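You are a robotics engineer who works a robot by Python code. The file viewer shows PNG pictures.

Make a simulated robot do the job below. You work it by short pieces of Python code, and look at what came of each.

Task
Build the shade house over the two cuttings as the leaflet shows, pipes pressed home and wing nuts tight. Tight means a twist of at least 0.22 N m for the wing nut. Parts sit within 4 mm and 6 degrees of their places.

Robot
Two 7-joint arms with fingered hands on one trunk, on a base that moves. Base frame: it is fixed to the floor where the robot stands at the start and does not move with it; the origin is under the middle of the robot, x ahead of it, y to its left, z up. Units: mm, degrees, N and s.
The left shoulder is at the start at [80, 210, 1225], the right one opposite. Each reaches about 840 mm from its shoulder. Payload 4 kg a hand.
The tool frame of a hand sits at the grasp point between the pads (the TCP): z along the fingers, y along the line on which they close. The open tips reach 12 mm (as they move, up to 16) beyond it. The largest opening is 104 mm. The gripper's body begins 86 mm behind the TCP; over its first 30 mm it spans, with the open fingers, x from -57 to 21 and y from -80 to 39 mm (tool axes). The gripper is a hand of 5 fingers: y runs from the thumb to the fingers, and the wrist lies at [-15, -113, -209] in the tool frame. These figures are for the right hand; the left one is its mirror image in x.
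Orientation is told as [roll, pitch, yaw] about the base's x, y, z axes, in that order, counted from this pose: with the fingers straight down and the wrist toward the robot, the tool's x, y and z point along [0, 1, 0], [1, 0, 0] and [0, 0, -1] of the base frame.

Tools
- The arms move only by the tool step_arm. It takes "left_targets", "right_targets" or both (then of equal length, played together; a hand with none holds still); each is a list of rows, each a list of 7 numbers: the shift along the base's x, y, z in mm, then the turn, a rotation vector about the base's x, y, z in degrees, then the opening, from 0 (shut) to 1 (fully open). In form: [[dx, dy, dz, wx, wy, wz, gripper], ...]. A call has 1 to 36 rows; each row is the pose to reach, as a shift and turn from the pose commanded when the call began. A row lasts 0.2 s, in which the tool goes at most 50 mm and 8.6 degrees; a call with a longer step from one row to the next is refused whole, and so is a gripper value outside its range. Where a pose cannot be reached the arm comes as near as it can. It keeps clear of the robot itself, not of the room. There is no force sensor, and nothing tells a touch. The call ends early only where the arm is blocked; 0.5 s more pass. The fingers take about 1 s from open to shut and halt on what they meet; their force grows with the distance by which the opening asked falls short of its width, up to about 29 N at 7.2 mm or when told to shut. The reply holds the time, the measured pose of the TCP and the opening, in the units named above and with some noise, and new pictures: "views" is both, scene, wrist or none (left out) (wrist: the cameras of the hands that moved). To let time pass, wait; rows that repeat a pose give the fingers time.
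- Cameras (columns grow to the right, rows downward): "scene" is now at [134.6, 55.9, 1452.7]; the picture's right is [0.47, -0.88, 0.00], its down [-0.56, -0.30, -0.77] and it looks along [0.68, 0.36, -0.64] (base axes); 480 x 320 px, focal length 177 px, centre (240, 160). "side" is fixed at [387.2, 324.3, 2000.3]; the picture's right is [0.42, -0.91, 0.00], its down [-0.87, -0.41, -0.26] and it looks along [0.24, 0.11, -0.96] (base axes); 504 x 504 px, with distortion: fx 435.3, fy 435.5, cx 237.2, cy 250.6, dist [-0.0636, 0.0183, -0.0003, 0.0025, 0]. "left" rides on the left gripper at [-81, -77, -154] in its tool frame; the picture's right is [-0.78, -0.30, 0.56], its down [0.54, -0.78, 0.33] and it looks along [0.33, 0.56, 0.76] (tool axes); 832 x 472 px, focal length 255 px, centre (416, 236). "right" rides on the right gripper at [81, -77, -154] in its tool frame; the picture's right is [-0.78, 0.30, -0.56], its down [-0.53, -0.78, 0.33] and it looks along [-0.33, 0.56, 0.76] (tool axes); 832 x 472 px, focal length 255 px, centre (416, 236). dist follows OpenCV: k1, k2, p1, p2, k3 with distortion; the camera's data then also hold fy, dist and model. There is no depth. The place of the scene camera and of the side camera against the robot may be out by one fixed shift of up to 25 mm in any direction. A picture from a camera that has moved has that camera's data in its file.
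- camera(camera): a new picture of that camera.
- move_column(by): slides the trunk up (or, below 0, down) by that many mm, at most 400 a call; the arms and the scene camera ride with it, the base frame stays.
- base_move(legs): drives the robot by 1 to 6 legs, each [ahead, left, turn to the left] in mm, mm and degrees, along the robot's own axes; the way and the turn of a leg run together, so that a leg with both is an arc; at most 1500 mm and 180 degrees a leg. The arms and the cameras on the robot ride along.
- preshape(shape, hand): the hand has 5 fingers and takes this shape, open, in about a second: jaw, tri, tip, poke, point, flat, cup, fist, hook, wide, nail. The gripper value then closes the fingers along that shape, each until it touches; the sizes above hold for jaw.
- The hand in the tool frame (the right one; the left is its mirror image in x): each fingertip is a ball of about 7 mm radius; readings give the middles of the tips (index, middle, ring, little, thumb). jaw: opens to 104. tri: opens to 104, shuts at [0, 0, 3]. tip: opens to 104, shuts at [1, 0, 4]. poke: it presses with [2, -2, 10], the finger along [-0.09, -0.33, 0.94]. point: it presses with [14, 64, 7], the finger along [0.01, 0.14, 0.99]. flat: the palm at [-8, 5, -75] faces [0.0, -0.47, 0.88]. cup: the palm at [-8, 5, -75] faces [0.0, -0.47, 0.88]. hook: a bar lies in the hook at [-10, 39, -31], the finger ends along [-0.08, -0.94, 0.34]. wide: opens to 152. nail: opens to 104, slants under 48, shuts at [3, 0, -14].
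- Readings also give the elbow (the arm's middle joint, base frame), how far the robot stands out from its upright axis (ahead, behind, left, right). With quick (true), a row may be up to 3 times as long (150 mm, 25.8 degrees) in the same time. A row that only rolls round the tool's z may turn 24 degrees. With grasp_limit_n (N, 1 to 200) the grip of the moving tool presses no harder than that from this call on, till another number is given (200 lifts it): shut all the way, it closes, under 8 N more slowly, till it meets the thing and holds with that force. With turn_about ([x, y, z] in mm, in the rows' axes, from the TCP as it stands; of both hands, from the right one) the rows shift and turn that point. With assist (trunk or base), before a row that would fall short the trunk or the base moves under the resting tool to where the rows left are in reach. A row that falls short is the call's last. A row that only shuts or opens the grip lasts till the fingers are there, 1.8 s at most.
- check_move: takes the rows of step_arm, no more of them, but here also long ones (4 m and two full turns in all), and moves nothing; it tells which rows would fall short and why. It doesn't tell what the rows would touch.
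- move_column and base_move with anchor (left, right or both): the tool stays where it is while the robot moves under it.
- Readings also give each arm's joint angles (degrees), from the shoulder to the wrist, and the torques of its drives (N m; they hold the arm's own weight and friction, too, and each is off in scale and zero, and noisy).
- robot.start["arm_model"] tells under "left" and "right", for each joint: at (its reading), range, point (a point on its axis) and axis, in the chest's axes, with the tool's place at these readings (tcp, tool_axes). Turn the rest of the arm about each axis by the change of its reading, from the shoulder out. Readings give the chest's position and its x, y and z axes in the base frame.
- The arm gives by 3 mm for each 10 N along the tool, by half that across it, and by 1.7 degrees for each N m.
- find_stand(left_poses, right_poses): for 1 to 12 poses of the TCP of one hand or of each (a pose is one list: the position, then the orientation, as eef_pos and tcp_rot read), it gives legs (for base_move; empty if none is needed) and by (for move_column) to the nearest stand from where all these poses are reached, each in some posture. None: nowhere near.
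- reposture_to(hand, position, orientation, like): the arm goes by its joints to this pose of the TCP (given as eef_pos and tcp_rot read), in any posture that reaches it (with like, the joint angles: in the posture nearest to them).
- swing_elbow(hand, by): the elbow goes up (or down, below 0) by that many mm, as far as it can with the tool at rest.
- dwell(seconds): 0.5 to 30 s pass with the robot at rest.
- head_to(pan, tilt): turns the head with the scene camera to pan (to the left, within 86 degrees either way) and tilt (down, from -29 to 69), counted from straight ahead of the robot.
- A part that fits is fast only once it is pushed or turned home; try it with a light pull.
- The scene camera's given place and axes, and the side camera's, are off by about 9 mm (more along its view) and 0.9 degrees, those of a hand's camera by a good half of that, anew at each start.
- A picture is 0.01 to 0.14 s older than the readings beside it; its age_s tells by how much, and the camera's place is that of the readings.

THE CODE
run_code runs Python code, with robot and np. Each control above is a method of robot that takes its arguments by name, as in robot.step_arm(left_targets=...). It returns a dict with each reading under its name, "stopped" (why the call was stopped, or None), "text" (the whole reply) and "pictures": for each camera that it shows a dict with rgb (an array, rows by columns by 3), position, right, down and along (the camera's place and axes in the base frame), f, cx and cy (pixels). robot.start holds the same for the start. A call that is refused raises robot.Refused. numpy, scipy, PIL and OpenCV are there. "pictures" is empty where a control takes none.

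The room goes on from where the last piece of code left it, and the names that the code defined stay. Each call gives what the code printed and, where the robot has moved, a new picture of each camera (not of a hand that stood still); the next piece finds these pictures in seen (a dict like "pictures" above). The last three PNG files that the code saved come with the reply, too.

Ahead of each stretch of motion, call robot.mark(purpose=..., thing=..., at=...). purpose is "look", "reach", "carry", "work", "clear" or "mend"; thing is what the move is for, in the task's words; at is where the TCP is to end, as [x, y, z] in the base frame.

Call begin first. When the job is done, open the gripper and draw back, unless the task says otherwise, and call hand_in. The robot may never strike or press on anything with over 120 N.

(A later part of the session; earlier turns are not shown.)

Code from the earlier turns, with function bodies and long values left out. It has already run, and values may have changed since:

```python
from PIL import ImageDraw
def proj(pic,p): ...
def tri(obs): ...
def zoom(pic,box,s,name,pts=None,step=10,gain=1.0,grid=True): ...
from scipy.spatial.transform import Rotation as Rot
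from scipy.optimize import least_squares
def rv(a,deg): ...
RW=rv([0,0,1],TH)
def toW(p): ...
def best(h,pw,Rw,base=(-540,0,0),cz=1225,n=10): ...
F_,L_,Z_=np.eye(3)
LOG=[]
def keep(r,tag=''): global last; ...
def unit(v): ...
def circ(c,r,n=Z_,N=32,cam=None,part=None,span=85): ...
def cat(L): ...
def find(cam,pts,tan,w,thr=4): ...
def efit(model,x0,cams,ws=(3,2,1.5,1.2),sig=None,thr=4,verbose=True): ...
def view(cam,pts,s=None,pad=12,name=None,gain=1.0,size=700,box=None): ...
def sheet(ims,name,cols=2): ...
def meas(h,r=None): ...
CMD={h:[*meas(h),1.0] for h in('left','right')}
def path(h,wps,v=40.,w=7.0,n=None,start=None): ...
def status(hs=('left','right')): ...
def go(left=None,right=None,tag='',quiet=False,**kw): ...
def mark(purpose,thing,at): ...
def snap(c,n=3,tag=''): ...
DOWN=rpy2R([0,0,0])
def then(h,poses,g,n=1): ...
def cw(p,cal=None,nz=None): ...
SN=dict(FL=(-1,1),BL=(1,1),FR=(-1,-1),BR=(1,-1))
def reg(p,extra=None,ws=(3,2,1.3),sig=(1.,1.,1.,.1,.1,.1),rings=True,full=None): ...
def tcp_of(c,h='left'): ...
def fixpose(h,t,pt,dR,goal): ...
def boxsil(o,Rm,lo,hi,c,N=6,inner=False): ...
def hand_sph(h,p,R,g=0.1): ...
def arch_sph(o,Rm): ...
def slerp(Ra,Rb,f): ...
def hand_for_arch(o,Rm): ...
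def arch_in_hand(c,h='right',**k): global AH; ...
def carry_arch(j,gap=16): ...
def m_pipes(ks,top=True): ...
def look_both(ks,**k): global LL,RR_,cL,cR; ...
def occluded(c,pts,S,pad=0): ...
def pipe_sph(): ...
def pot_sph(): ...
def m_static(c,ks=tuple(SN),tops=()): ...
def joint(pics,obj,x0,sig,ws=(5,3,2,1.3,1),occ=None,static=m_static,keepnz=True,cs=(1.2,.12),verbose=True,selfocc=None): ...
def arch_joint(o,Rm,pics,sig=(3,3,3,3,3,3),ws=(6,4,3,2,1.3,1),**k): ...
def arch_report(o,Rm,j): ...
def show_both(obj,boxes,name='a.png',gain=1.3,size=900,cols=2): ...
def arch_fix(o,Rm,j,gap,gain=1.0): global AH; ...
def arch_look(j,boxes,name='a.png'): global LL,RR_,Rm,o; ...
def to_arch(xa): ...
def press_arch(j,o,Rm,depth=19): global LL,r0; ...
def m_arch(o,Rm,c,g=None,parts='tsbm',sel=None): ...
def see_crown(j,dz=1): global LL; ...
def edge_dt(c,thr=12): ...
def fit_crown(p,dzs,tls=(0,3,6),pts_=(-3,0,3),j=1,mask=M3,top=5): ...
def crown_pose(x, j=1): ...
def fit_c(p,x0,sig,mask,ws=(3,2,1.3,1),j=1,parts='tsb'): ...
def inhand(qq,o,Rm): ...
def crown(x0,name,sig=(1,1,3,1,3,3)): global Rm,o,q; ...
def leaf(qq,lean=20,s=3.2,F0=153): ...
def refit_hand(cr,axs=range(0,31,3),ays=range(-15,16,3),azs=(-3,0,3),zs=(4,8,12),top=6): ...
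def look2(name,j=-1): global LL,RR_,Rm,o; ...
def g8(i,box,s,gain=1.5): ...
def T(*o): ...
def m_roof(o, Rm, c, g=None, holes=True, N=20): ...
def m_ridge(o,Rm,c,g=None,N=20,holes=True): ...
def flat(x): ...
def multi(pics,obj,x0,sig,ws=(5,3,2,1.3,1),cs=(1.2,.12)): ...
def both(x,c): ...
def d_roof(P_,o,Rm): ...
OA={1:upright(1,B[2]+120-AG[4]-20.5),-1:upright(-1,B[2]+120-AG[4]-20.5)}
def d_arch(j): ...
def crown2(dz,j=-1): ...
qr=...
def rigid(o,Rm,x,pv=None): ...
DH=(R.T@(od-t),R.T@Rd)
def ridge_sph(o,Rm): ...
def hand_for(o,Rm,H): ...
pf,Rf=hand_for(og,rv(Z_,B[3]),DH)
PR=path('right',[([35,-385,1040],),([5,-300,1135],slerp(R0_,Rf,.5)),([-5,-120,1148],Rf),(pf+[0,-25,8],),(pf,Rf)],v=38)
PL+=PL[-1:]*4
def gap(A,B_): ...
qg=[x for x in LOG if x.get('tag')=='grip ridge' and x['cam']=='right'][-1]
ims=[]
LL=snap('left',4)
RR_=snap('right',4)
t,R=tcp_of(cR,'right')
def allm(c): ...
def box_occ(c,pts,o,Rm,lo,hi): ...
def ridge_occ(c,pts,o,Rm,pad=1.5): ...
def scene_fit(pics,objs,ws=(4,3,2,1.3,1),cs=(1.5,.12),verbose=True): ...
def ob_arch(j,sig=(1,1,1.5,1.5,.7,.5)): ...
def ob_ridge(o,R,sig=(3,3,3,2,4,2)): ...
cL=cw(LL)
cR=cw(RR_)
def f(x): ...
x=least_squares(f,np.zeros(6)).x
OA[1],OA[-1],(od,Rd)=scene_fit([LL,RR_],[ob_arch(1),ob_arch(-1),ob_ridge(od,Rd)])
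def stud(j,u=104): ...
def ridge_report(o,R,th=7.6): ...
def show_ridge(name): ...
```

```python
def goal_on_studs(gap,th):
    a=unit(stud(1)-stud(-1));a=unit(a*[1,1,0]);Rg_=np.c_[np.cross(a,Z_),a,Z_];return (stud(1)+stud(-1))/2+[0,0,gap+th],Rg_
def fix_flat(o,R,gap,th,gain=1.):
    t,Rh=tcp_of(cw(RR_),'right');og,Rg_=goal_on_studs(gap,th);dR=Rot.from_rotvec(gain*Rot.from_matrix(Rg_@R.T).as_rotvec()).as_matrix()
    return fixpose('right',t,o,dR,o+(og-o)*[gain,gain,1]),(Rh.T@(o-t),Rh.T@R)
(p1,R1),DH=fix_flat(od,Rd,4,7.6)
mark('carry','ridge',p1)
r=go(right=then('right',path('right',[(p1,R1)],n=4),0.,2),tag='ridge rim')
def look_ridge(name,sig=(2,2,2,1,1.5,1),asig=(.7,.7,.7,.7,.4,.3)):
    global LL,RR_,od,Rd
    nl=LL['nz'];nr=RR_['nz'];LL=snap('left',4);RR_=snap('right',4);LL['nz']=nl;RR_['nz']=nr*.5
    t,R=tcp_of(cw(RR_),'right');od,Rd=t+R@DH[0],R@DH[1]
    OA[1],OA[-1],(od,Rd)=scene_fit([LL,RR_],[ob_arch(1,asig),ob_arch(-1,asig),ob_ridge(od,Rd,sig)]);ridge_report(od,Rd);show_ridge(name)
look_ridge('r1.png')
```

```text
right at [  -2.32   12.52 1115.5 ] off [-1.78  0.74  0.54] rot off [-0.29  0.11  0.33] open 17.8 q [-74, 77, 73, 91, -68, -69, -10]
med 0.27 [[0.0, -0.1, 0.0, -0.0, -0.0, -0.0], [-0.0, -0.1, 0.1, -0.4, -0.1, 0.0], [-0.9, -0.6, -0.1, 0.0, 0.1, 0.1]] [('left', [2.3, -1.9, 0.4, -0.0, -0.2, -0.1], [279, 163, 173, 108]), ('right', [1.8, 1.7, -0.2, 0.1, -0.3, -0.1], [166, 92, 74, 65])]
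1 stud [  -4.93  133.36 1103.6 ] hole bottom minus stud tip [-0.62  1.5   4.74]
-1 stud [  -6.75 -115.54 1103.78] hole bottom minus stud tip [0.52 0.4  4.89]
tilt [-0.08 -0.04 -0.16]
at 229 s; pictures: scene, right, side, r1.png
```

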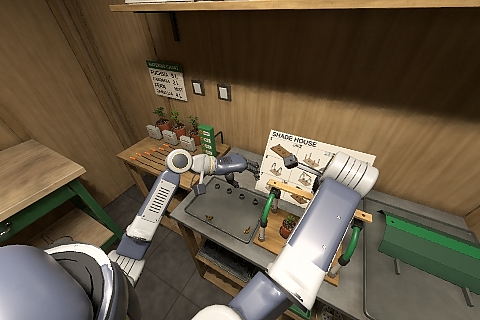

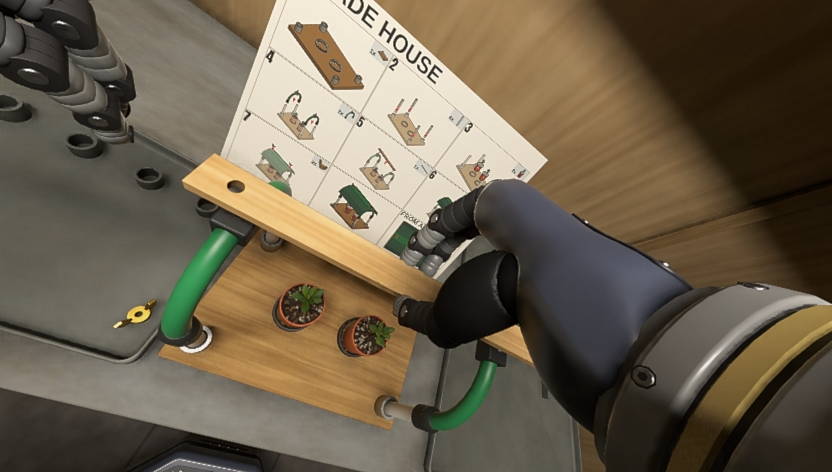

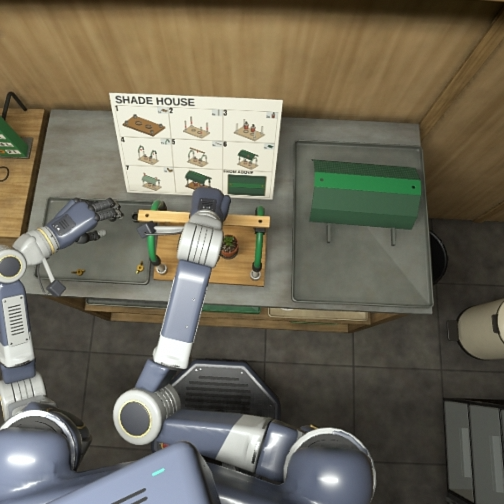

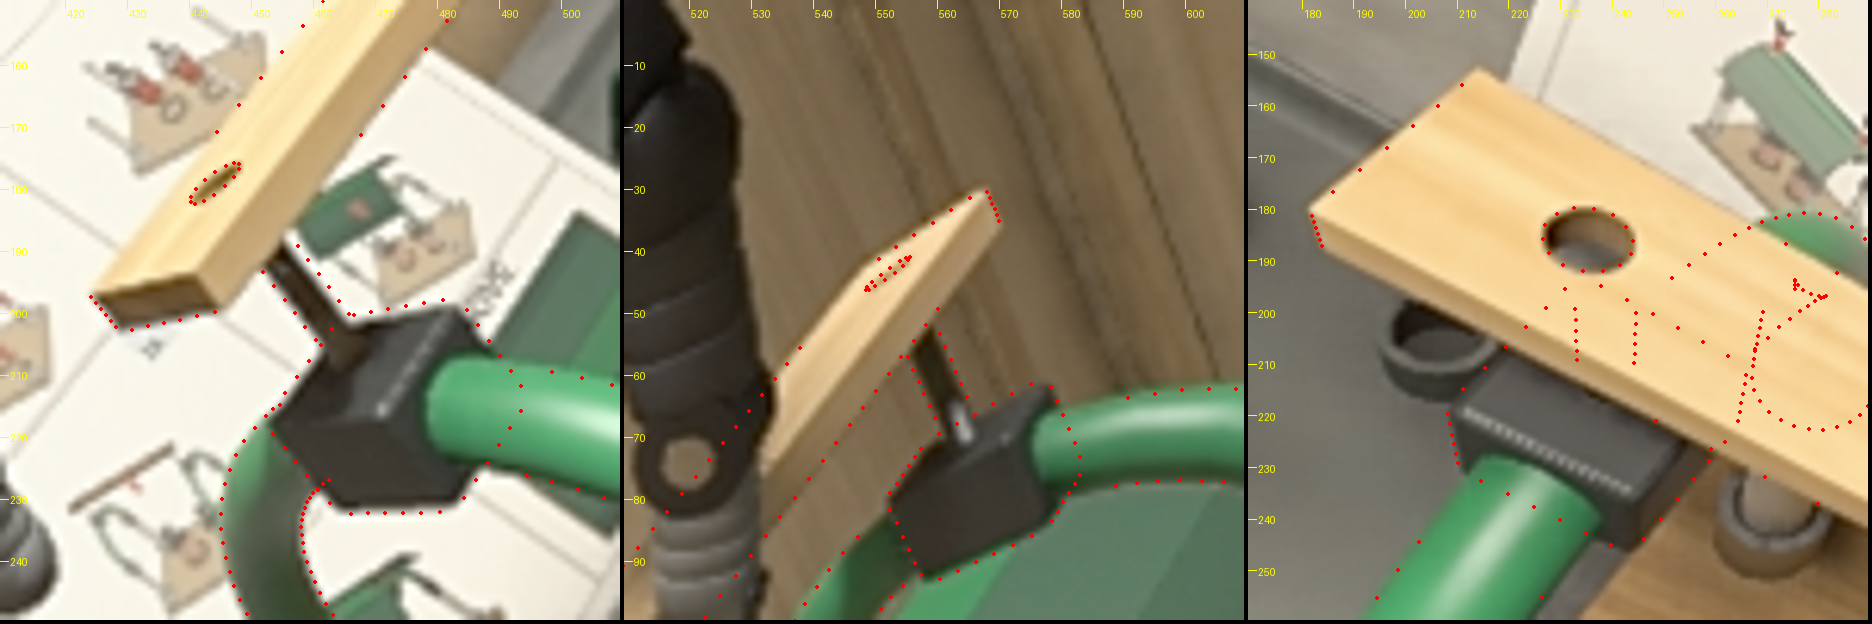

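```python
t,Rh=tcp_of(cw(RR_),'right');DH=(Rh.T@(od-t),Rh.T@Rd)
p0,R0_,_=CMD['right'];R1=rv(Z_,-.3)@R0_;p1=p0+[.2,-.8,-2];p2=p1+[0,0,-11]
mark('carry','ridge',p2)
ps=[(p0+[.2,-.8,-.5],R1,0.),(p1,R1,0.)];ps+=path('right',[(p2,R1)],n=5,start=list(ps[-1]))
r=go(right=ps,tag='ridge in')
look_ridge('r2.png',sig=(2,2,4,2,3,1.5))
```

```text
right at [   0.08   11.53 1104.5 ] off [0.42 0.56 2.54] rot off [-0.39  0.12  0.22] open 18.1 q [-74, 76, 74, 90, -67, -68, -9]
med 0.27 [[0.1, -0.1, 0.0, 0.1, 0.0, 0.0], [-0.1, 0.0, 0.0, 0.1, -0.0, -0.0], [-0.7, -0.8, 0.1, 0.2, -0.2, 0.2]] [('left', [2.4, -1.8, 0.3, -0.0, -0.3, -0.1], [282, 156, 153, 109]), ('right', [1.5, 1.9, -0.1, 0.1, -0.2, -0.1], [164, 92, 75, 64])]
1 stud [  -4.77  133.1  1103.64] hole bottom minus stud tip [ 1.72  1.09 -7.99]
-1 stud [  -6.89 -115.68 1103.81] hole bottom minus stud tip [ 1.62 -0.12 -8.37]
tilt [ 0.05 -0.18 -0.51]
at 231 s; pictures: scene, right, side, r2.png
```

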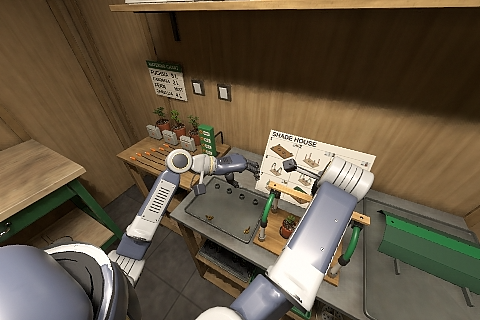

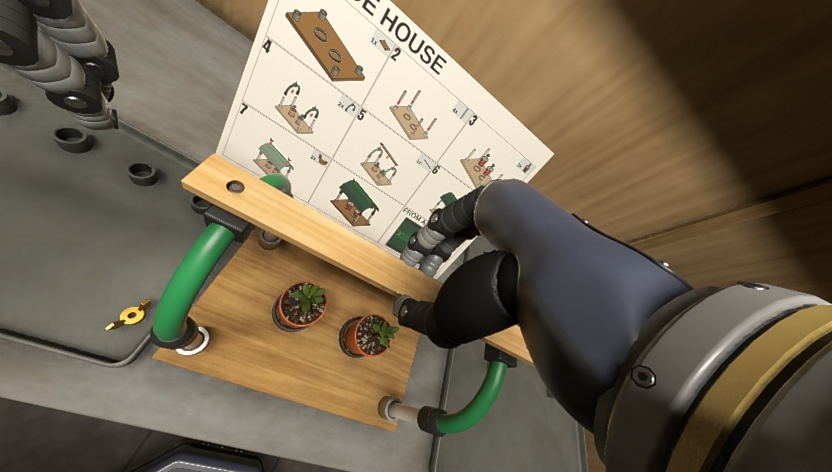

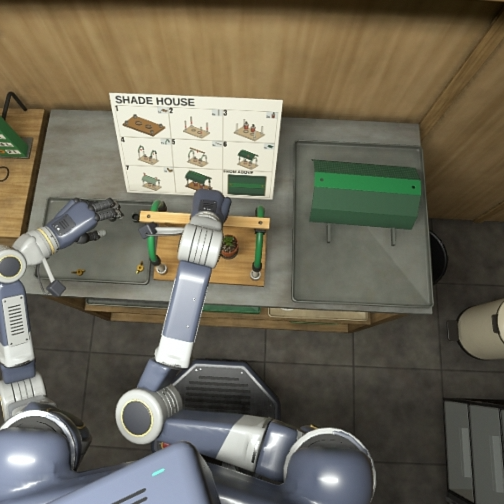

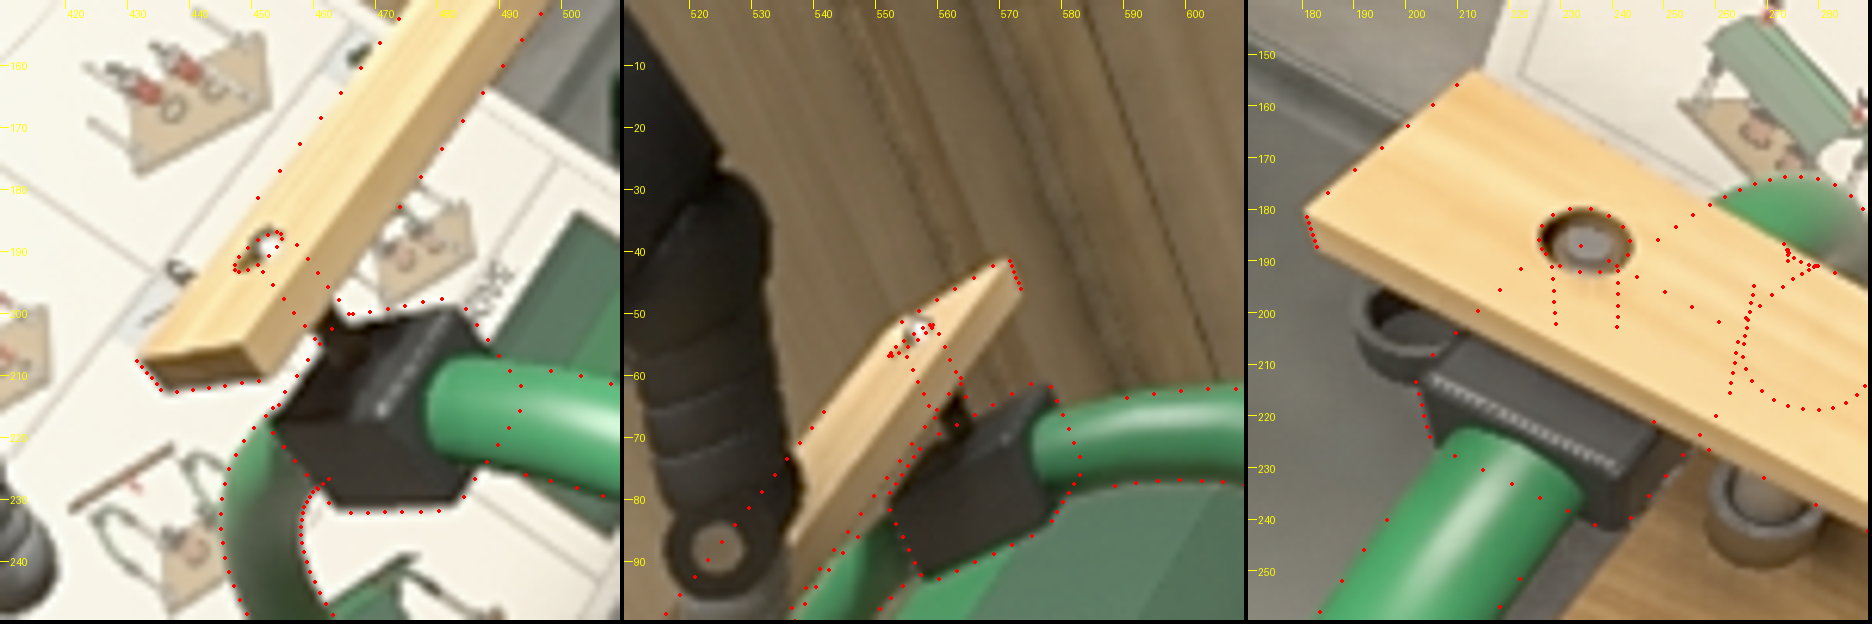

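```python
p2=CMD['right'][0]+[-.8,-.2,-16]
mark('carry','ridge',p2)
ps=path('right',[(p2,)],v=4.5);ps=then('right',ps,0.);ps=then('right',ps,.42)
r=go(right=ps,tag='ridge down')
mark('clear','ridge',p2+[0,-10,55])
r=go(right=path('right',[(p2+[0,0,25],),(p2+[0,-15,55],DOWN)],v=20),tag='off ridge')
nl=LL['nz'];LL=snap('left',4);RR_=snap('right',4);LL['nz']=nl;RR_['nz']=np.array([1.5,1.5,0,.1,-.2,-.1])
od,Rd=goal_on_studs(-23.1,7.6)
OA[1],OA[-1],(od,Rd)=scene_fit([LL,RR_],[ob_arch(1),ob_arch(-1),ob_ridge(od,Rd,(2,2,2,1,1,1))]);ridge_report(od,Rd)
for j in(1,-1): arch_report(*OA[j],j)
cL=cw(LL);cR=cw(RR_);al=lambda c:np.r_[m_ridge(od,Rd,c,N=36)[0],m_arch(*OA[1],c)[0],m_arch(*OA[-1],c)[0]]
sheet([view(cL,al(cL),gain=1.4,size=620,box=(410,150,510,250)),view(cL,al(cL),gain=1.4,size=620,box=(510,10,610,110)),view(cR,al(cR),gain=1.3,size=620,box=(170,140,290,260))],'r1.png',cols=3)
```

```text
right at [  -1.84   10.81 1086.  ] off [-0.7   0.03  0.04] rot off [-0.39  0.12  0.22] open 43.6 q [-75, 74, 76, 90, -66, -66, -9]
right at [  -1.73   -4.48 1144.6 ] off [-0.59 -0.25  3.64] rot off [-0.2 -0.1 -0.1] open 43.6 q [-72, 82, 70, 90, -72, -74, -15]
med 0.26 [[0.2, 0.2, 0.5, 0.1, 0.2, 0.2], [0.2, 0.2, 0.4, 0.2, 0.1, 0.1], [1.1, -1.6, 0.4, -0.1, -0.2, -0.1]] [('left', [2.1, -2.1, 0.3, -0.1, -0.2, -0.1], [275, 152, 131, 120]), ('right', [2.5, 1.6, 0.9, 0.1, -0.4, -0.0], [150, 133, 64, 72])]
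1 stud [  -4.05  133.08 1104.11] hole bottom minus stud tip [  0.51  -1.   -23.26]
-1 stud [  -6.5  -115.9  1104.25] hole bottom minus stud tip [  0.57  -2.01 -23.09]
tilt [-0.07 -0.24 -0.55]
FL mouth minus pipe top [  0.51   0.49 -20.01]
BL mouth minus pipe top [  0.54  -0.32 -20.27]
turn needed [-0.28 -0.1   0.33]
FR mouth minus pipe top [  0.86  -2.57 -20.31]
BR mouth minus pipe top [  0.89  -3.1  -19.66]
turn needed [1.01 0.26 0.22]
at 236 s; pictures: scene, right, side, r1.png
```

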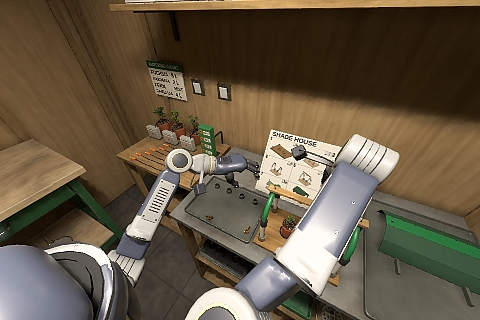

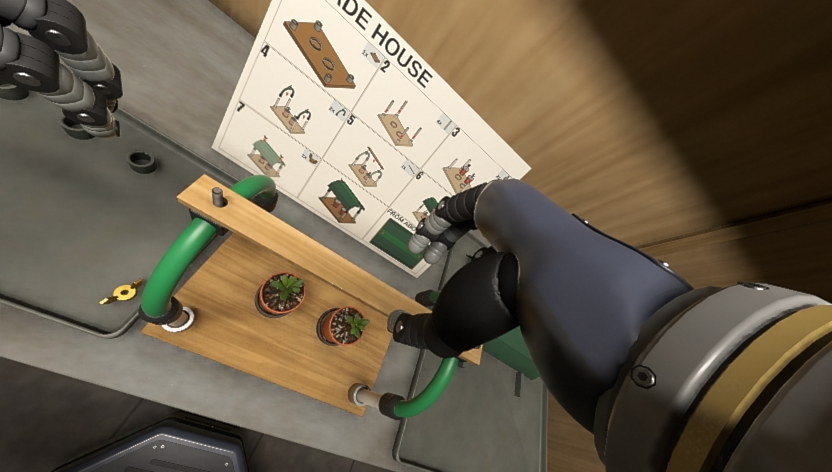

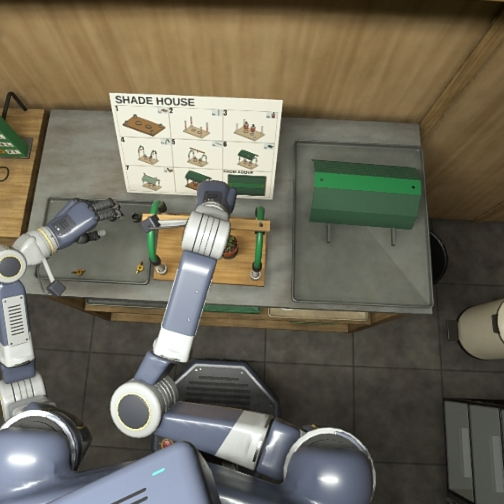

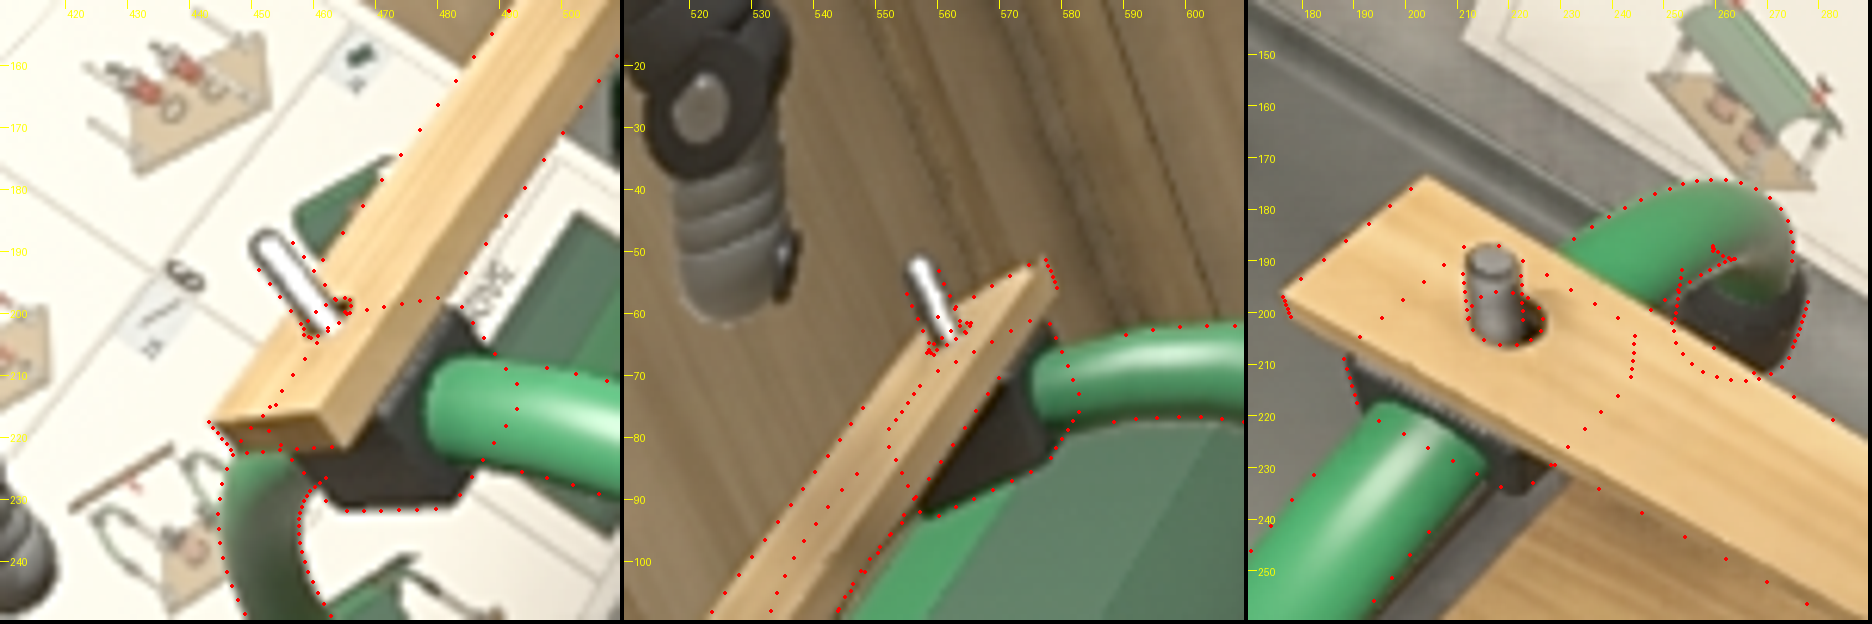

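```python
ND=dict(od=od.copy(),Rd=Rd.copy())
n2=np.array([-69.5,198.3,865]);n1=np.array([-90.5,364.5,865]);cand=[]
for i,q_ in enumerate(LOG):
    if q_['cam'] not in('left','right'): continue
    c=cw(q_)
    for k,p in((2,n2),(1,n1)):
        u=proj(c,p[None])[0];d=p-c['position']
        if 25<u[0]<807 and 25<u[1]<447 and d@c['along']>0 and not c['mask'][int(u[1]),int(u[0])]: cand.append((round(d@c['along']),round(np.degrees(np.arctan2(-d[2],np.hypot(d[0],d[1])))),round(np.degrees(np.arctan2(d[1],d[0]))),i,k))
cand.sort();print(cand[:60])
sel=[];
for cd in cand:
    if all(abs(cd[1]-s[1])+abs(cd[2]-s[2])*np.cos(np.radians(cd[1]))>14 or cd[4]!=s[4] for s in sel): sel.append(cd)
ims=[]
for dd,el,az,i,k in sel[:12]:
    c=cw(LOG[i]);u=proj(c,(n1,n2)[k-1][None])[0];h=34*255/dd;im=zoom(c,(u[0]-h,u[1]-h,u[0]+h,u[1]+h),230/h,None,gain=1.3);ImageDraw.Draw(im).text((30,30),str((i,k,el,az)));ims.append(im)
sheet(ims,'n1.png',cols=4)
```

```text
[(128, 58, -75, 130, 2), (128, 58, -75, 131, 2), (171, 76, 77, 130, 1), (171, 76, 77, 131, 1), (174, 65, -76, 128, 2), (174, 65, -76, 129, 2), (177, 77, -169, 51, 2), (177, 77, -168, 52, 2), (207, 64, 27, 121, 2), (209, 64, 27, 120, 2), (211, 80, -50, 114, 2), (211, 80, -46, 115, 2), (217, 79, 79, 128, 1), (217, 79, 79, 129, 1), (236, 69, -32, 249, 2), (236, 69, -32, 252, 2), (236, 69, -32, 255, 2), (237, 68, -34, 248, 2), (237, 69, -32, 259, 2), (239, 43, 87, 135, 2), (239, 43, 87, 136, 2), (243, 84, -45, 202, 2), (245, 84, -52, 203, 2), (245, 84, -51, 201, 2), (250, 45, 86, 133, 2), (251, 41, 73, 121, 1), (251, 44, 86, 132, 2), (252, 69, 27, 119, 2), (253, 42, 73, 120, 1), (253, 69, 27, 118, 2), (253, 84, -55, 200, 2), (254, 84, -51, 199, 2), (255, 64, 85, 114, 1), (255, 73, 83, 257, 2), (256, 64, 84, 115, 1), (256, 84, -59, 198, 2),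 (257, 84, -57, 208, 2), (260, 85, -52, 205, 2), (261, 87, -41, 185, 2), (262, 87, -40, 186, 2), (262, 87, -39, 179, 2), (263, 84, -59, 204, 2), (263, 86, -66, 191, 2), (263, 87, -48, 184, 2), (265, 87, -47, 178, 2), (266, 85, -79, 197, 2), (266, 85, -70, 190, 2), (266, 86, -62, 193, 2), (267, 74, 85, 254, 2), (268, 73, 84, 256, 2), (268, 84, -83, 196, 2), (269, 85, -68, 192, 2), (270, 85, -74, 195, 2), (270, 87, -37, 181, 2), (272, 33, 87, 126, 2), (272, 86, -42, 180, 2), (273, 85, -78, 194, 2), (276, 87, -35, 169, 2), (278, 74, 83, 251, 2), (278, 86, -41, 168, 2)]
at 236 s; pictures: n1.png
```

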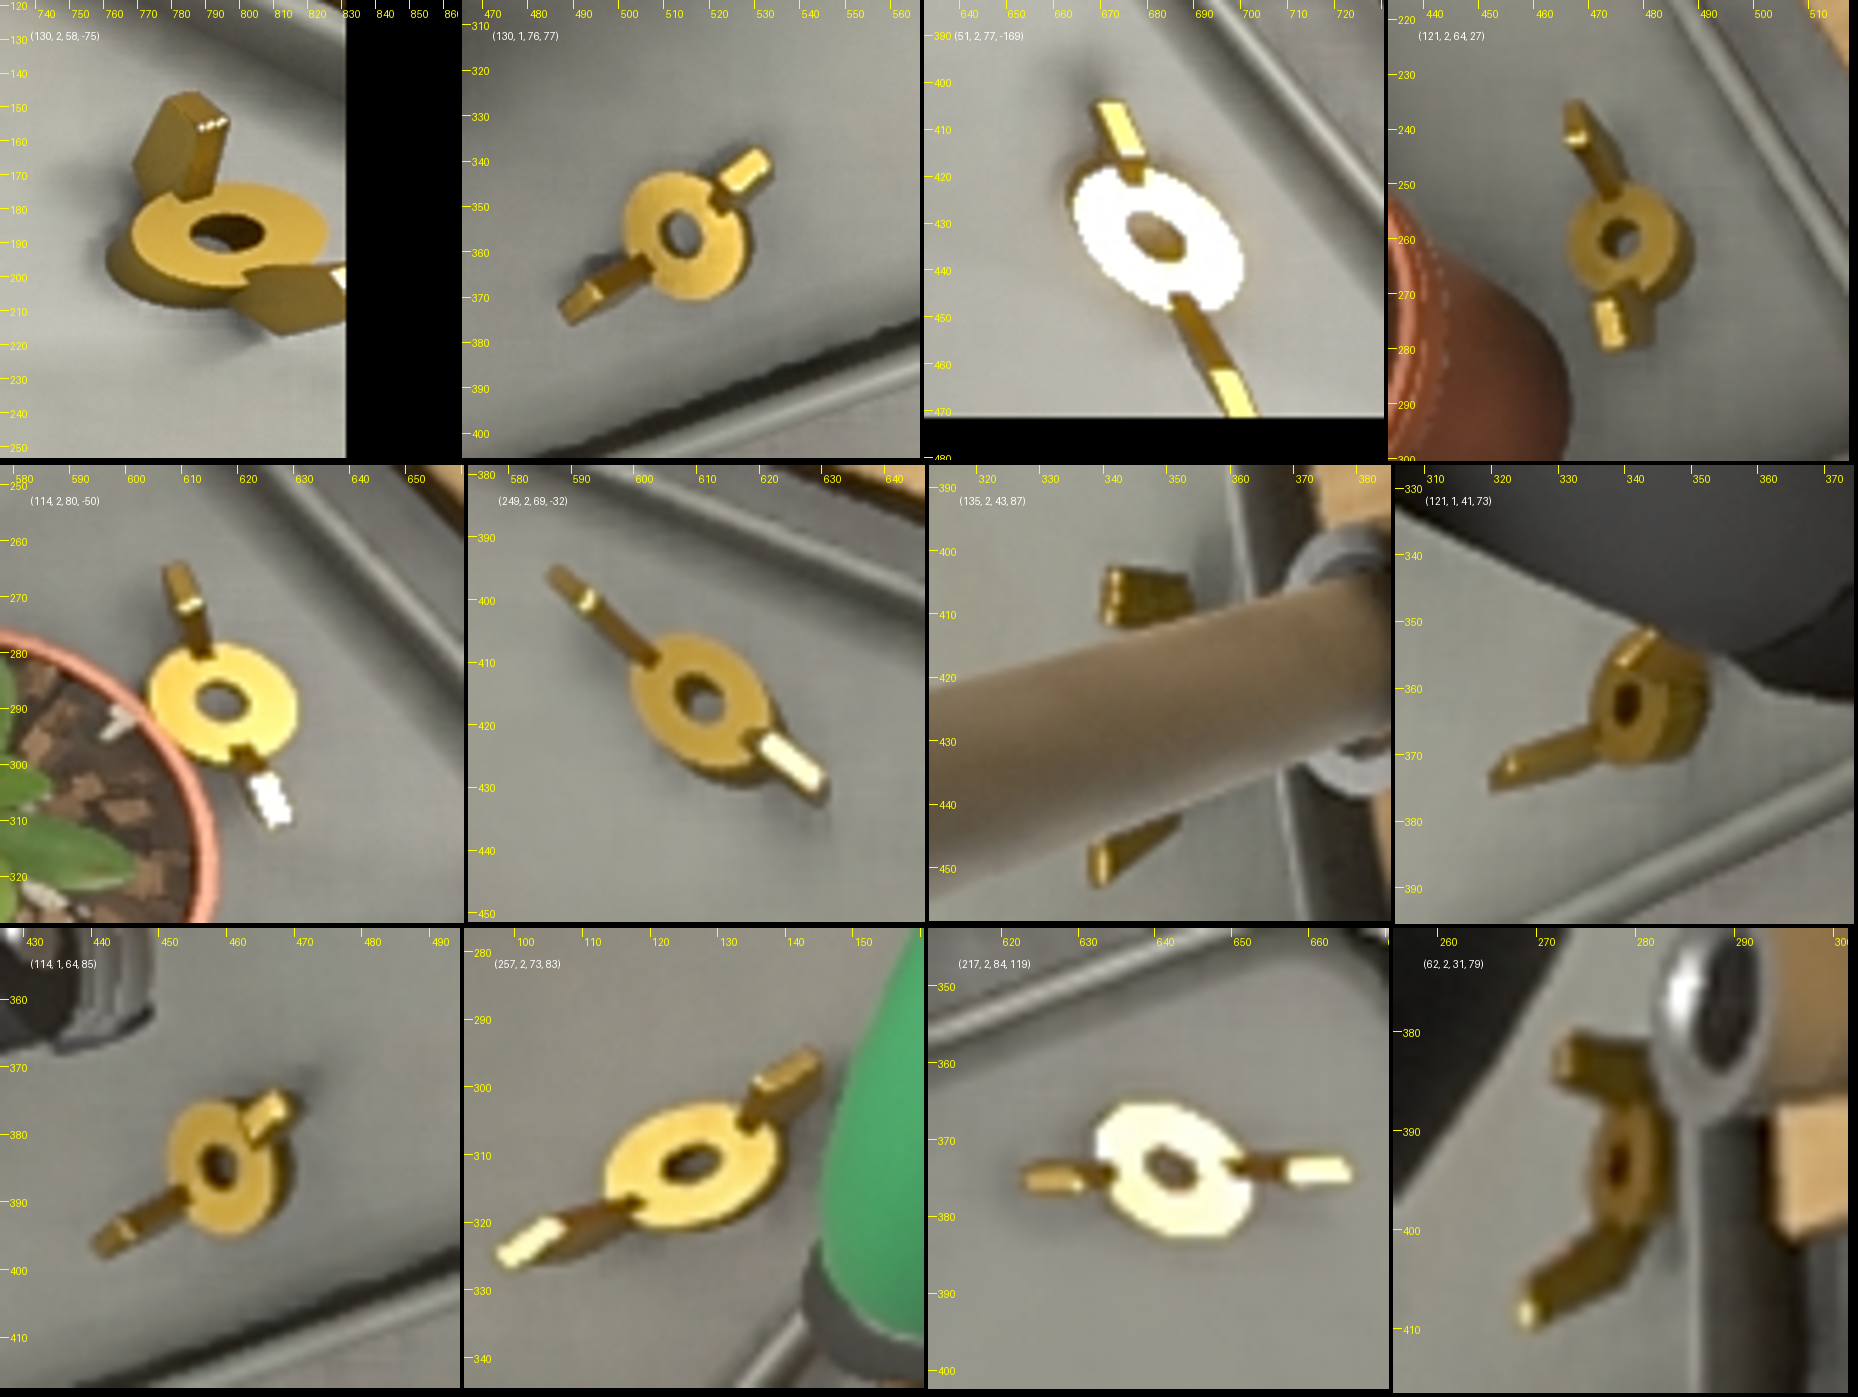

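```python
def wing_pose(o,Rm,s,g):
    r,h,hr,wa,wz,ww,wt,wl,tl=g;return o+Rm@[s*wa,0,wz],Rm@rv([0,1,0],s*tl)
def m_nut(o,Rm,c,g=None,sel=None,hole=True):
    # o: middle of the hub's underside; Rm columns: along the wings, across, up
    g=NG if g is None else g;r,h,hr,wa,wz,ww,wt,wl,tl=g;u=Rm[:,2];E=[]
    E+=[circ(o+h*u,r,u,N=28)]
    if hole: E+=[circ(o+h*u,hr,u,N=10)]
    E+=[circ(o,r,u,N=14,cam=c,part='near',span=70)]
    lo=[-ww,-wt,-wl];hi=[ww,wt,wl];sel={} if sel is None else sel
    for s in(1,-1):
        bx=boxsil(*wing_pose(o,Rm,s,g),lo,hi,c,N=4);k=sel.setdefault(('w',s),[v for v,_ in bx]);E+=[e for (v,e),kk in zip(bx,k) if kk]
    pts,tan=cat(E)
    if 'keep' not in sel:
        Q=(pts-o)@Rm;keep=~((np.hypot(Q[:,0],Q[:,1])<r-.4)&(Q[:,2]<h-.4)&(Q[:,2]>.01))
        for s in(1,-1): keep&=~box_occ(c,pts,*wing_pose(o,Rm,s,g),np.array(lo)+.25,np.array(hi)-.25)
        a=(c['position']-o)@Rm;d=Q-a;tt=(h-a[2])/d[:,2];X=a+d*tt[:,None];keep&=~((tt<.998)&(np.hypot(X[:,0],X[:,1])<r-.3))
        sel['keep']=keep
    return pts[sel['keep']],tan[sel['keep']]
def T2(*o): p,e=tri([(cw(LOG[i]),u,v) for i,u,v in o]);print(p,e);return p
h2=T2((130,795,187),(121,474.5,259.5),(114,615,288.5),(249,609.5,416),(257,126,311.5))
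T2((130,791,155.5),(121,467,242),(114,609,271.5),(249,592.5,400),(257,135.5,299))
T2((130,780,146),(121,466.5,235),(114,607,264.5),(249,587,395),(257,144,295))
h1=T2((130,513.5,356),(121,339,362.5),(114,458.5,384))
T2((130,488,374.5),(121,319.5,374),(114,440.5,396))
```

```text
[-68.89 199.64 865.46] [0.4, 0.4, 1.8, 0.6, 1.0]
[-57.39 196.45 877.4 ] [0.3, 0.8, 2.1, 1.3, 0.5]
[-51.28 194.12 876.07] [0.6, 0.4, 1.8, 1.4, 0.6]
[-89.63 367.39 864.93] [0.6, 0.4, 0.8]
[-93.83 386.15 873.91] [0.7, 0.3, 0.9]
at 236 s; pictures: none, as the robot has not moved
```

```python
items=[(130,2),(121,2),(114,2),(249,2),(257,2),(217,2),(51,2),(130,1),(114,1),(128,1),(128,2)]
x0=np.array([h2[0],h2[1],-17, h1[0],h1[1],102, 857.2, 9.8,8,3.5, 13,12,4.2,1.7,8.3,30.]);n=len(x0)
x=np.r_[x0,np.zeros(2*len(items))];pri=x.copy();sg=np.r_[1,1,5,1,1,5,1, 1,2,.5,2,2,1,.5,2,8,np.full(2*len(items),1.5)]
cs_=[cw(LOG[i]) for i,k in items]
def npose(x,k): b=0 if k==2 else 3;return np.array([x[b],x[b+1],x[6]]),rv(Z_,x[b+2])
def shifted(c,d): c=dict(c);c['position']=c['position']+c['right']*d[0]+c['down']*d[1];return c
for w in (3,2.5,2,1.5,1.2,1):
    D=[]
    for m,(i,k) in enumerate(items):
        c=shifted(cs_[m],x[n+2*m:n+2*m+2]);sel={};pts,tan=m_nut(*npose(x,k),c,x[7:16],sel);e,nn,ok=find(c,pts,tan,w);D.append((sel,e[ok],nn[ok],ok))
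    def f(x):
        r=[]
        for m,((i,k),(sel,e,nn,ok)) in enumerate(zip(items,D)):
            c=shifted(cs_[m],x[n+2*m:n+2*m+2]);r.append(((proj(c,m_nut(*npose(x,k),c,x[7:16],sel)[0][ok])-e)*nn).sum(1)/.4)
        r=np.concatenate(r);kk=max(1,w*.7);return np.r_[np.sign(r)*kk*np.sqrt(np.log1p((r/kk)**2)),(x-pri)/sg]
    s=least_squares(f,x,max_nfev=6);x=s.x
print(x[:n],np.median(np.abs(s.fun))*.4);NG=x[7:16].copy();XN={k:npose(x,k) for k in(1,2)}
sheet([view(shifted(cs_[m],x[n+2*m:n+2*m+2]),m_nut(*npose(x,k),cs_[m])[0],gain=1.3,size=440,pad=6) for m,(i,k) in enumerate(items)],'n2.png',cols=4)
ow,Rw=wing_pose(np.zeros(3),np.eye(3),1,NG);print([(ow+Rw@[a*NG[5],0,b*NG[7]]).round(1) for a in(-1,1) for b in(-1,1)])
```

```text
[-69.35 199.08 -16.49 -89.75 367.25 103.58 857.45   8.54   8.38   3.15  12.03  11.88   3.73   1.38   9.13  19.79] 0.1619796342909291
[array([5.4, 0. , 4.6]), array([11.6,  0. , 21.7]), array([12.4,  0. ,  2. ]), array([18.6,  0. , 19.2])]
at 236 s; pictures: n2.png
```

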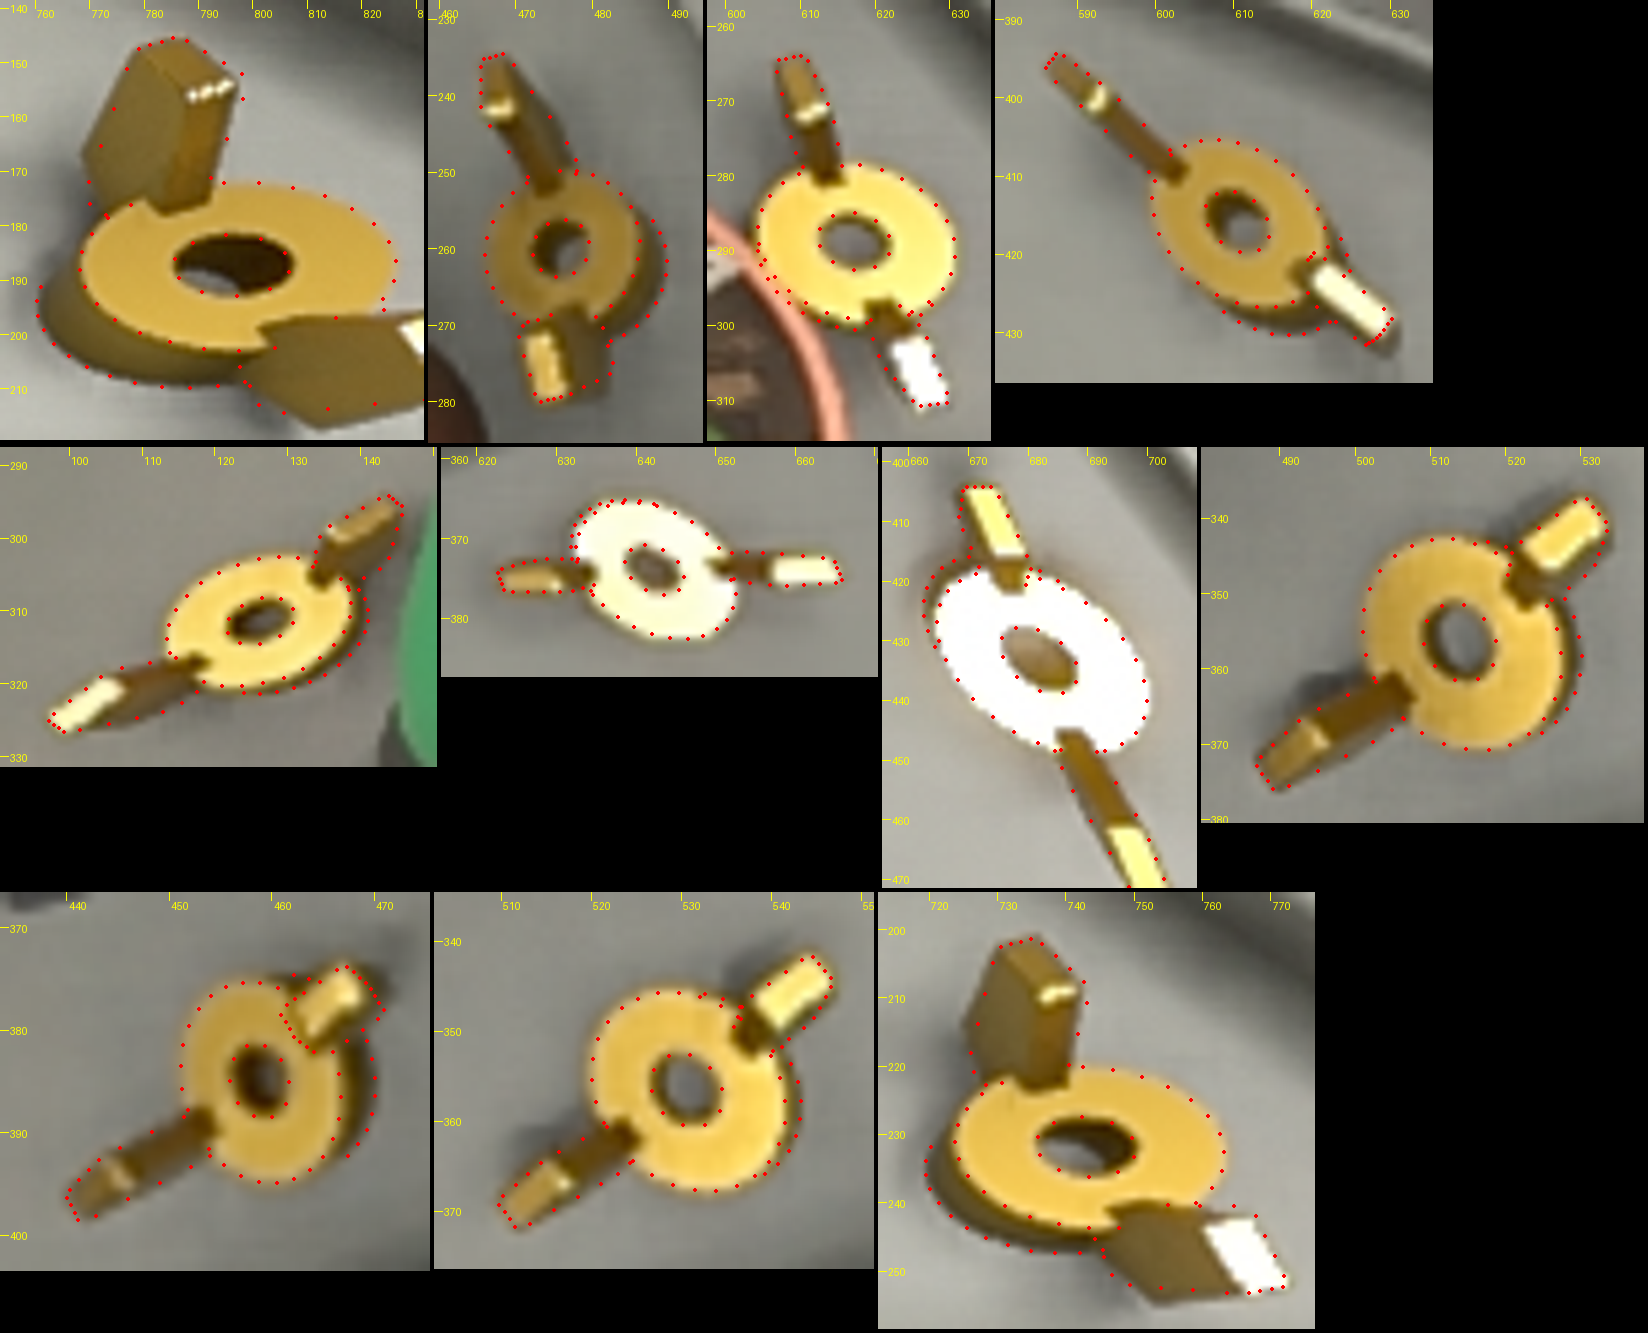

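```python
import time;t0=time.time()
def sweep(h,p,base,cz,yaws,n=3):
    out=[]
    for y in yaws:
        b=best(h,p,rv(Z_,y)@DOWN,base,cz,n=n);out.append(-1 if b is None else b[0])
    return out
yaws=list(range(-180,151,30));print(yaws)
for base in [(-507,-86,0),(-487,-36,0)]:
    print(base,'roof',[(cz,(lambda b:b and (b[0],b[1].astype(int).tolist()))(best('right',[184,-407,884],DOWN,base,cz,n=6))) for cz in(1300,1380)],'over',[(cz,(lambda b:b and b[0])(best('right',[-6,9,1095],DOWN,base,cz,n=6))) for cz in(1300,1380)])
    for cz in (1300,1400):
        for nm,p in(('L',[-4,133,1103]),('R',[-6,-116,1103])): print(cz,nm,sweep('left',p,base,cz,yaws))
print(time.time()-t0)
```

```text
[-180, -150, -120, -90, -60, -30, 0, 30, 60, 90, 120, 150]
(-507, -86, 0) roof [(1300, (36, [15, 49, -3, 38, 12, -51, -17])), (1380, (13, [5, 59, 81, 15, -47, -31, -41]))] over [(1300, 32), (1380, 30)]
1300 L [4, 8, 6, 1, 20, 1, 9, 30, 40, 37, 2, 1]
1300 R [-1, 10, 0, 5, 29, 17, 30, 13, 11, 13, 0, -1]
1400 L [1, 15, 0, 20, 17, 42, 31, 39, 17, 1, 15, 0]
1400 R [-1, 7, 10, 24, 41, 39, 25, 21, 3, 2, 8, -1]
(-487, -36, 0) roof [(1300, (38, [25, 48, -13, 40, 22, -52, -21])), (1380, (17, [11, 55, 60, 19, -22, -36, -47]))] over [(1300, 19), (1380, 29)]
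1300 L [5, 15, 23, 37, 0, 18, 12, 11, 36, 19, 0, 10]
1300 R [-1, 15, 33, 27, 29, 32, 26, 4, 26, 4, -1, -1]
1400 L [12, 10, -1, 39, 48, 19, 36, 36, 7, 1, 0, 0]
1400 R [-1, 4, 16, 33, 35, 31, 29, 10, 30, 3, -1, -1]
4.561124324798584
at 236 s; pictures: none, as the robot has not moved
```

```python
mark('reach','roof',[184,-407,884])
rb=dict(last)
r=keep(robot.base_move(legs=[[37,-60,0]],anchor='left'),'base to roof');print(r['stopped'],r['robot x, y, heading'],toW(r['chest position']))
d=RW.T@(np.array(r['chest position'])-np.array(rb['chest position']));print(d)
CMD['right'][0]=CMD['right'][0]+d*[1,1,0];status()
r=keep(robot.preshape(shape='wide',hand='right'),'wide');print(r['text'])
CMD['right'][2]=1.
```

```text
None [208.3, 266.7, 22.8] [-501.2   -62.49 1299.1 ]
[ 37.62 -57.69  -1.9 ]
left at [ -19.18  228.9  1094.1 ] off [0.82 3.9  2.1 ] rot off [0.09 0.34 0.3 ] open 47.1 q [77, 39, -50, 97, 88, -78, -50]
right at [  34.42  -61.02 1143.7 ] off [-2.06  0.89  2.74] rot off [-0.1 -0.   0.2] open 43.6 q [-72, 82, 70, 90, -72, -74, -15]
time: 239.1
left_eef_pos: [544.5, 723.4, 1094.0]
left_tcp_rot: [-0.3, -29.8, -22.3]
left_opening: 47.1
left_shape: tri
left_fingertips: [[-8.7, 29.7, 3.9], [8.5, 30.9, 4.8], [26.0, -7.2, -54.7], [35.8, -9.3, -61.9], [1.0, -32.4, 2.7]]
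left_joint angles: [76.8, 38.8, -50.4, 97.2, 88.5, -78.5, -50.5]
left_joint torques: [1.18, 8.91, 2.15, 5.03, 1.36, 0.47, 0.2]
left_elbow: [154.2, 666.3, 1059.1]
right_eef_pos: [704.2, 475.6, 1143.8]
right_tcp_rot: [-0.1, 0.0, 22.6]
right_opening: 150.3
right_shape: wide
right_fingertips: [[5.9, 82.2, -14.5], [-10.8, 82.1, -11.9], [-27.9, 75.1, -12.8], [-46.1, 67.6, -28.5], [-1.4, -83.9, -13.9]]
right_joint angles: [-71.6, 81.7, 70.0, 89.8, -71.7, -73.8, -14.7]
right_joint torques: [-0.33, 13.24, -5.81, 0.76, 0.28, 1.08, -0.19]
right_elbow: [324.9, 399.4, 1246.7]
trunk travel left (down, up): [-674.0, 166.0]
robot x, y, heading: [208.3, 266.7, 22.8]
stands out: [634.0, 270.0, 504.0, 289.0]
chest position: [209.2, 270.8, 1299.1]
chest axes: [[0.9222, 0.3866, -0.0021], [-0.3866, 0.9222, -0.0018], [0.0013, 0.0024, 1.0]]
head pan, tilt: [27.8, 39.4]
at 239 s; pictures: scene, right, left, side
```

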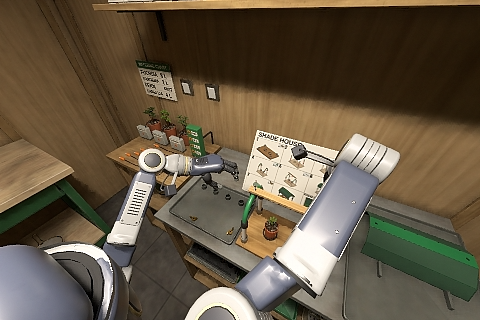

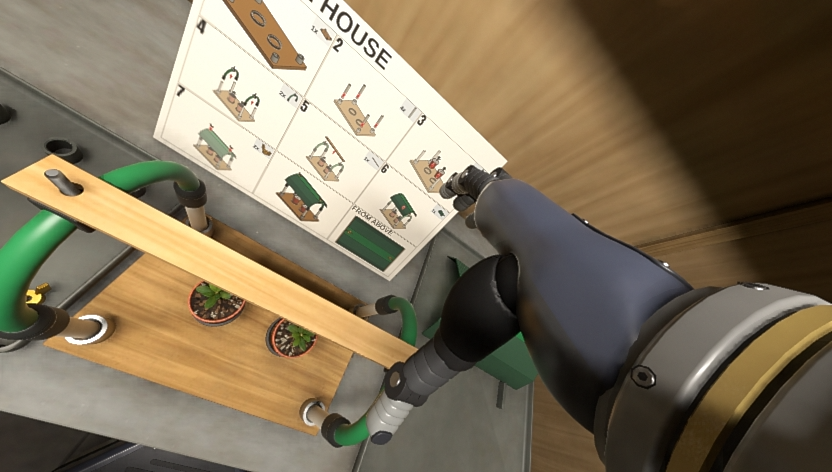

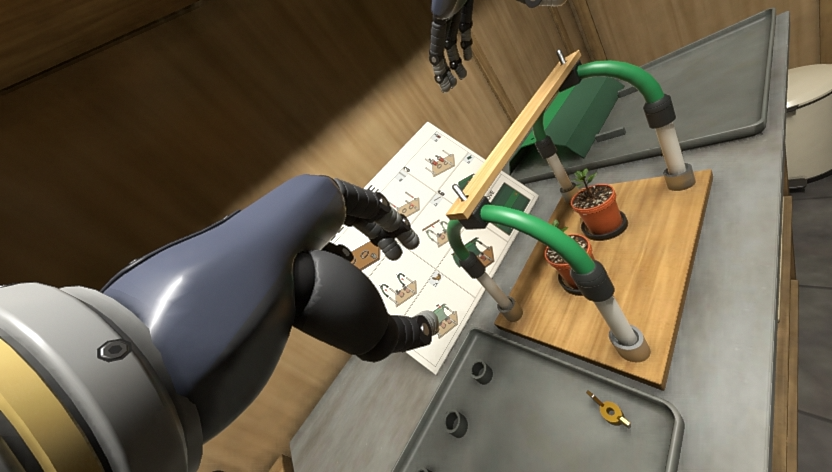

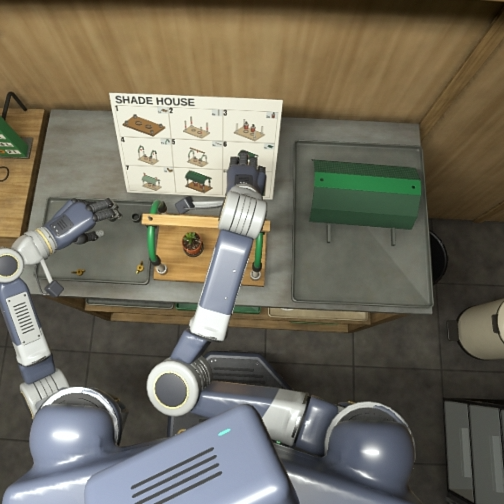

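```python
LLold=LL;LL=snap('left',4);RR_=snap('right',4)
LL['nz']=LLold['nz'].copy();RR_['nz']=np.zeros(6)
print(cw(LL)['position'],cw(LLold)['position'])
for q_ in (LL,RR_):
    for k in range(2):
        scene_fit([q_],[ob_arch(1,[.05]*6),ob_arch(-1,[.05]*6),ob_ridge(od,Rd,[.05]*6)],ws=(6,4,3,2,1.3),cs=(4,.3))
print(cw(LL)['position'],cw(LLold)['position'])
sheet([zoom(c,(0,0,832,472),1.6,None,pts=proj(c,np.r_[al(c),m_static(c)[0]]),grid=False) for c in (cw(LL),cw(RR_))],'r2.png',cols=1)
```

```text
[-178.2   268.52 1183.14] [-175.22  264.8  1182.94]
med 0.26 [[-0.0, -0.0, -0.0, 0.0, -0.0, 0.0], [0.0, 0.0, 0.0, 0.0, -0.0, 0.0], [-0.0, -0.0, -0.0, -0.0, -0.0, 0.0]] [('left', [1.4, -2.1, 1.8, 0.0, -0.1, 0.0], [285, 155, 135, 121])]
med 0.26 [[-0.0, -0.0, 0.0, 0.0, -0.0, 0.0], [0.0, 0.0, 0.0, 0.0, -0.0, 0.0], [-0.0, -0.0, -0.0, -0.0, -0.0, 0.0]] [('left', [1.4, -2.1, 1.8, 0.0, -0.1, 0.0], [285, 156, 135, 121])]
med 0.33 [[-0.1, -0.0, -0.0, 0.0, -0.0, 0.0], [-0.0, 0.0, -0.0, -0.0, -0.0, 0.0], [0.0, 0.0, 0.0, 0.0, -0.0, 0.0]] [('right', [4.0, 1.8, 1.0, 0.2, -0.4, 0.2], [234, 124, 84, 89])]
med 0.33 [[-0.1, -0.0, -0.0, 0.0, -0.0, 0.0], [-0.0, 0.0, -0.0, -0.0, -0.0, 0.0], [0.0, 0.0, 0.0, 0.0, -0.0, 0.0]] [('right', [4.0, 1.8, 1.0, 0.2, -0.4, 0.2], [234, 124, 84, 89])]
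[-176.58  268.36 1183.02] [-175.22  264.8  1182.94]
at 239 s; pictures: r2.png
```

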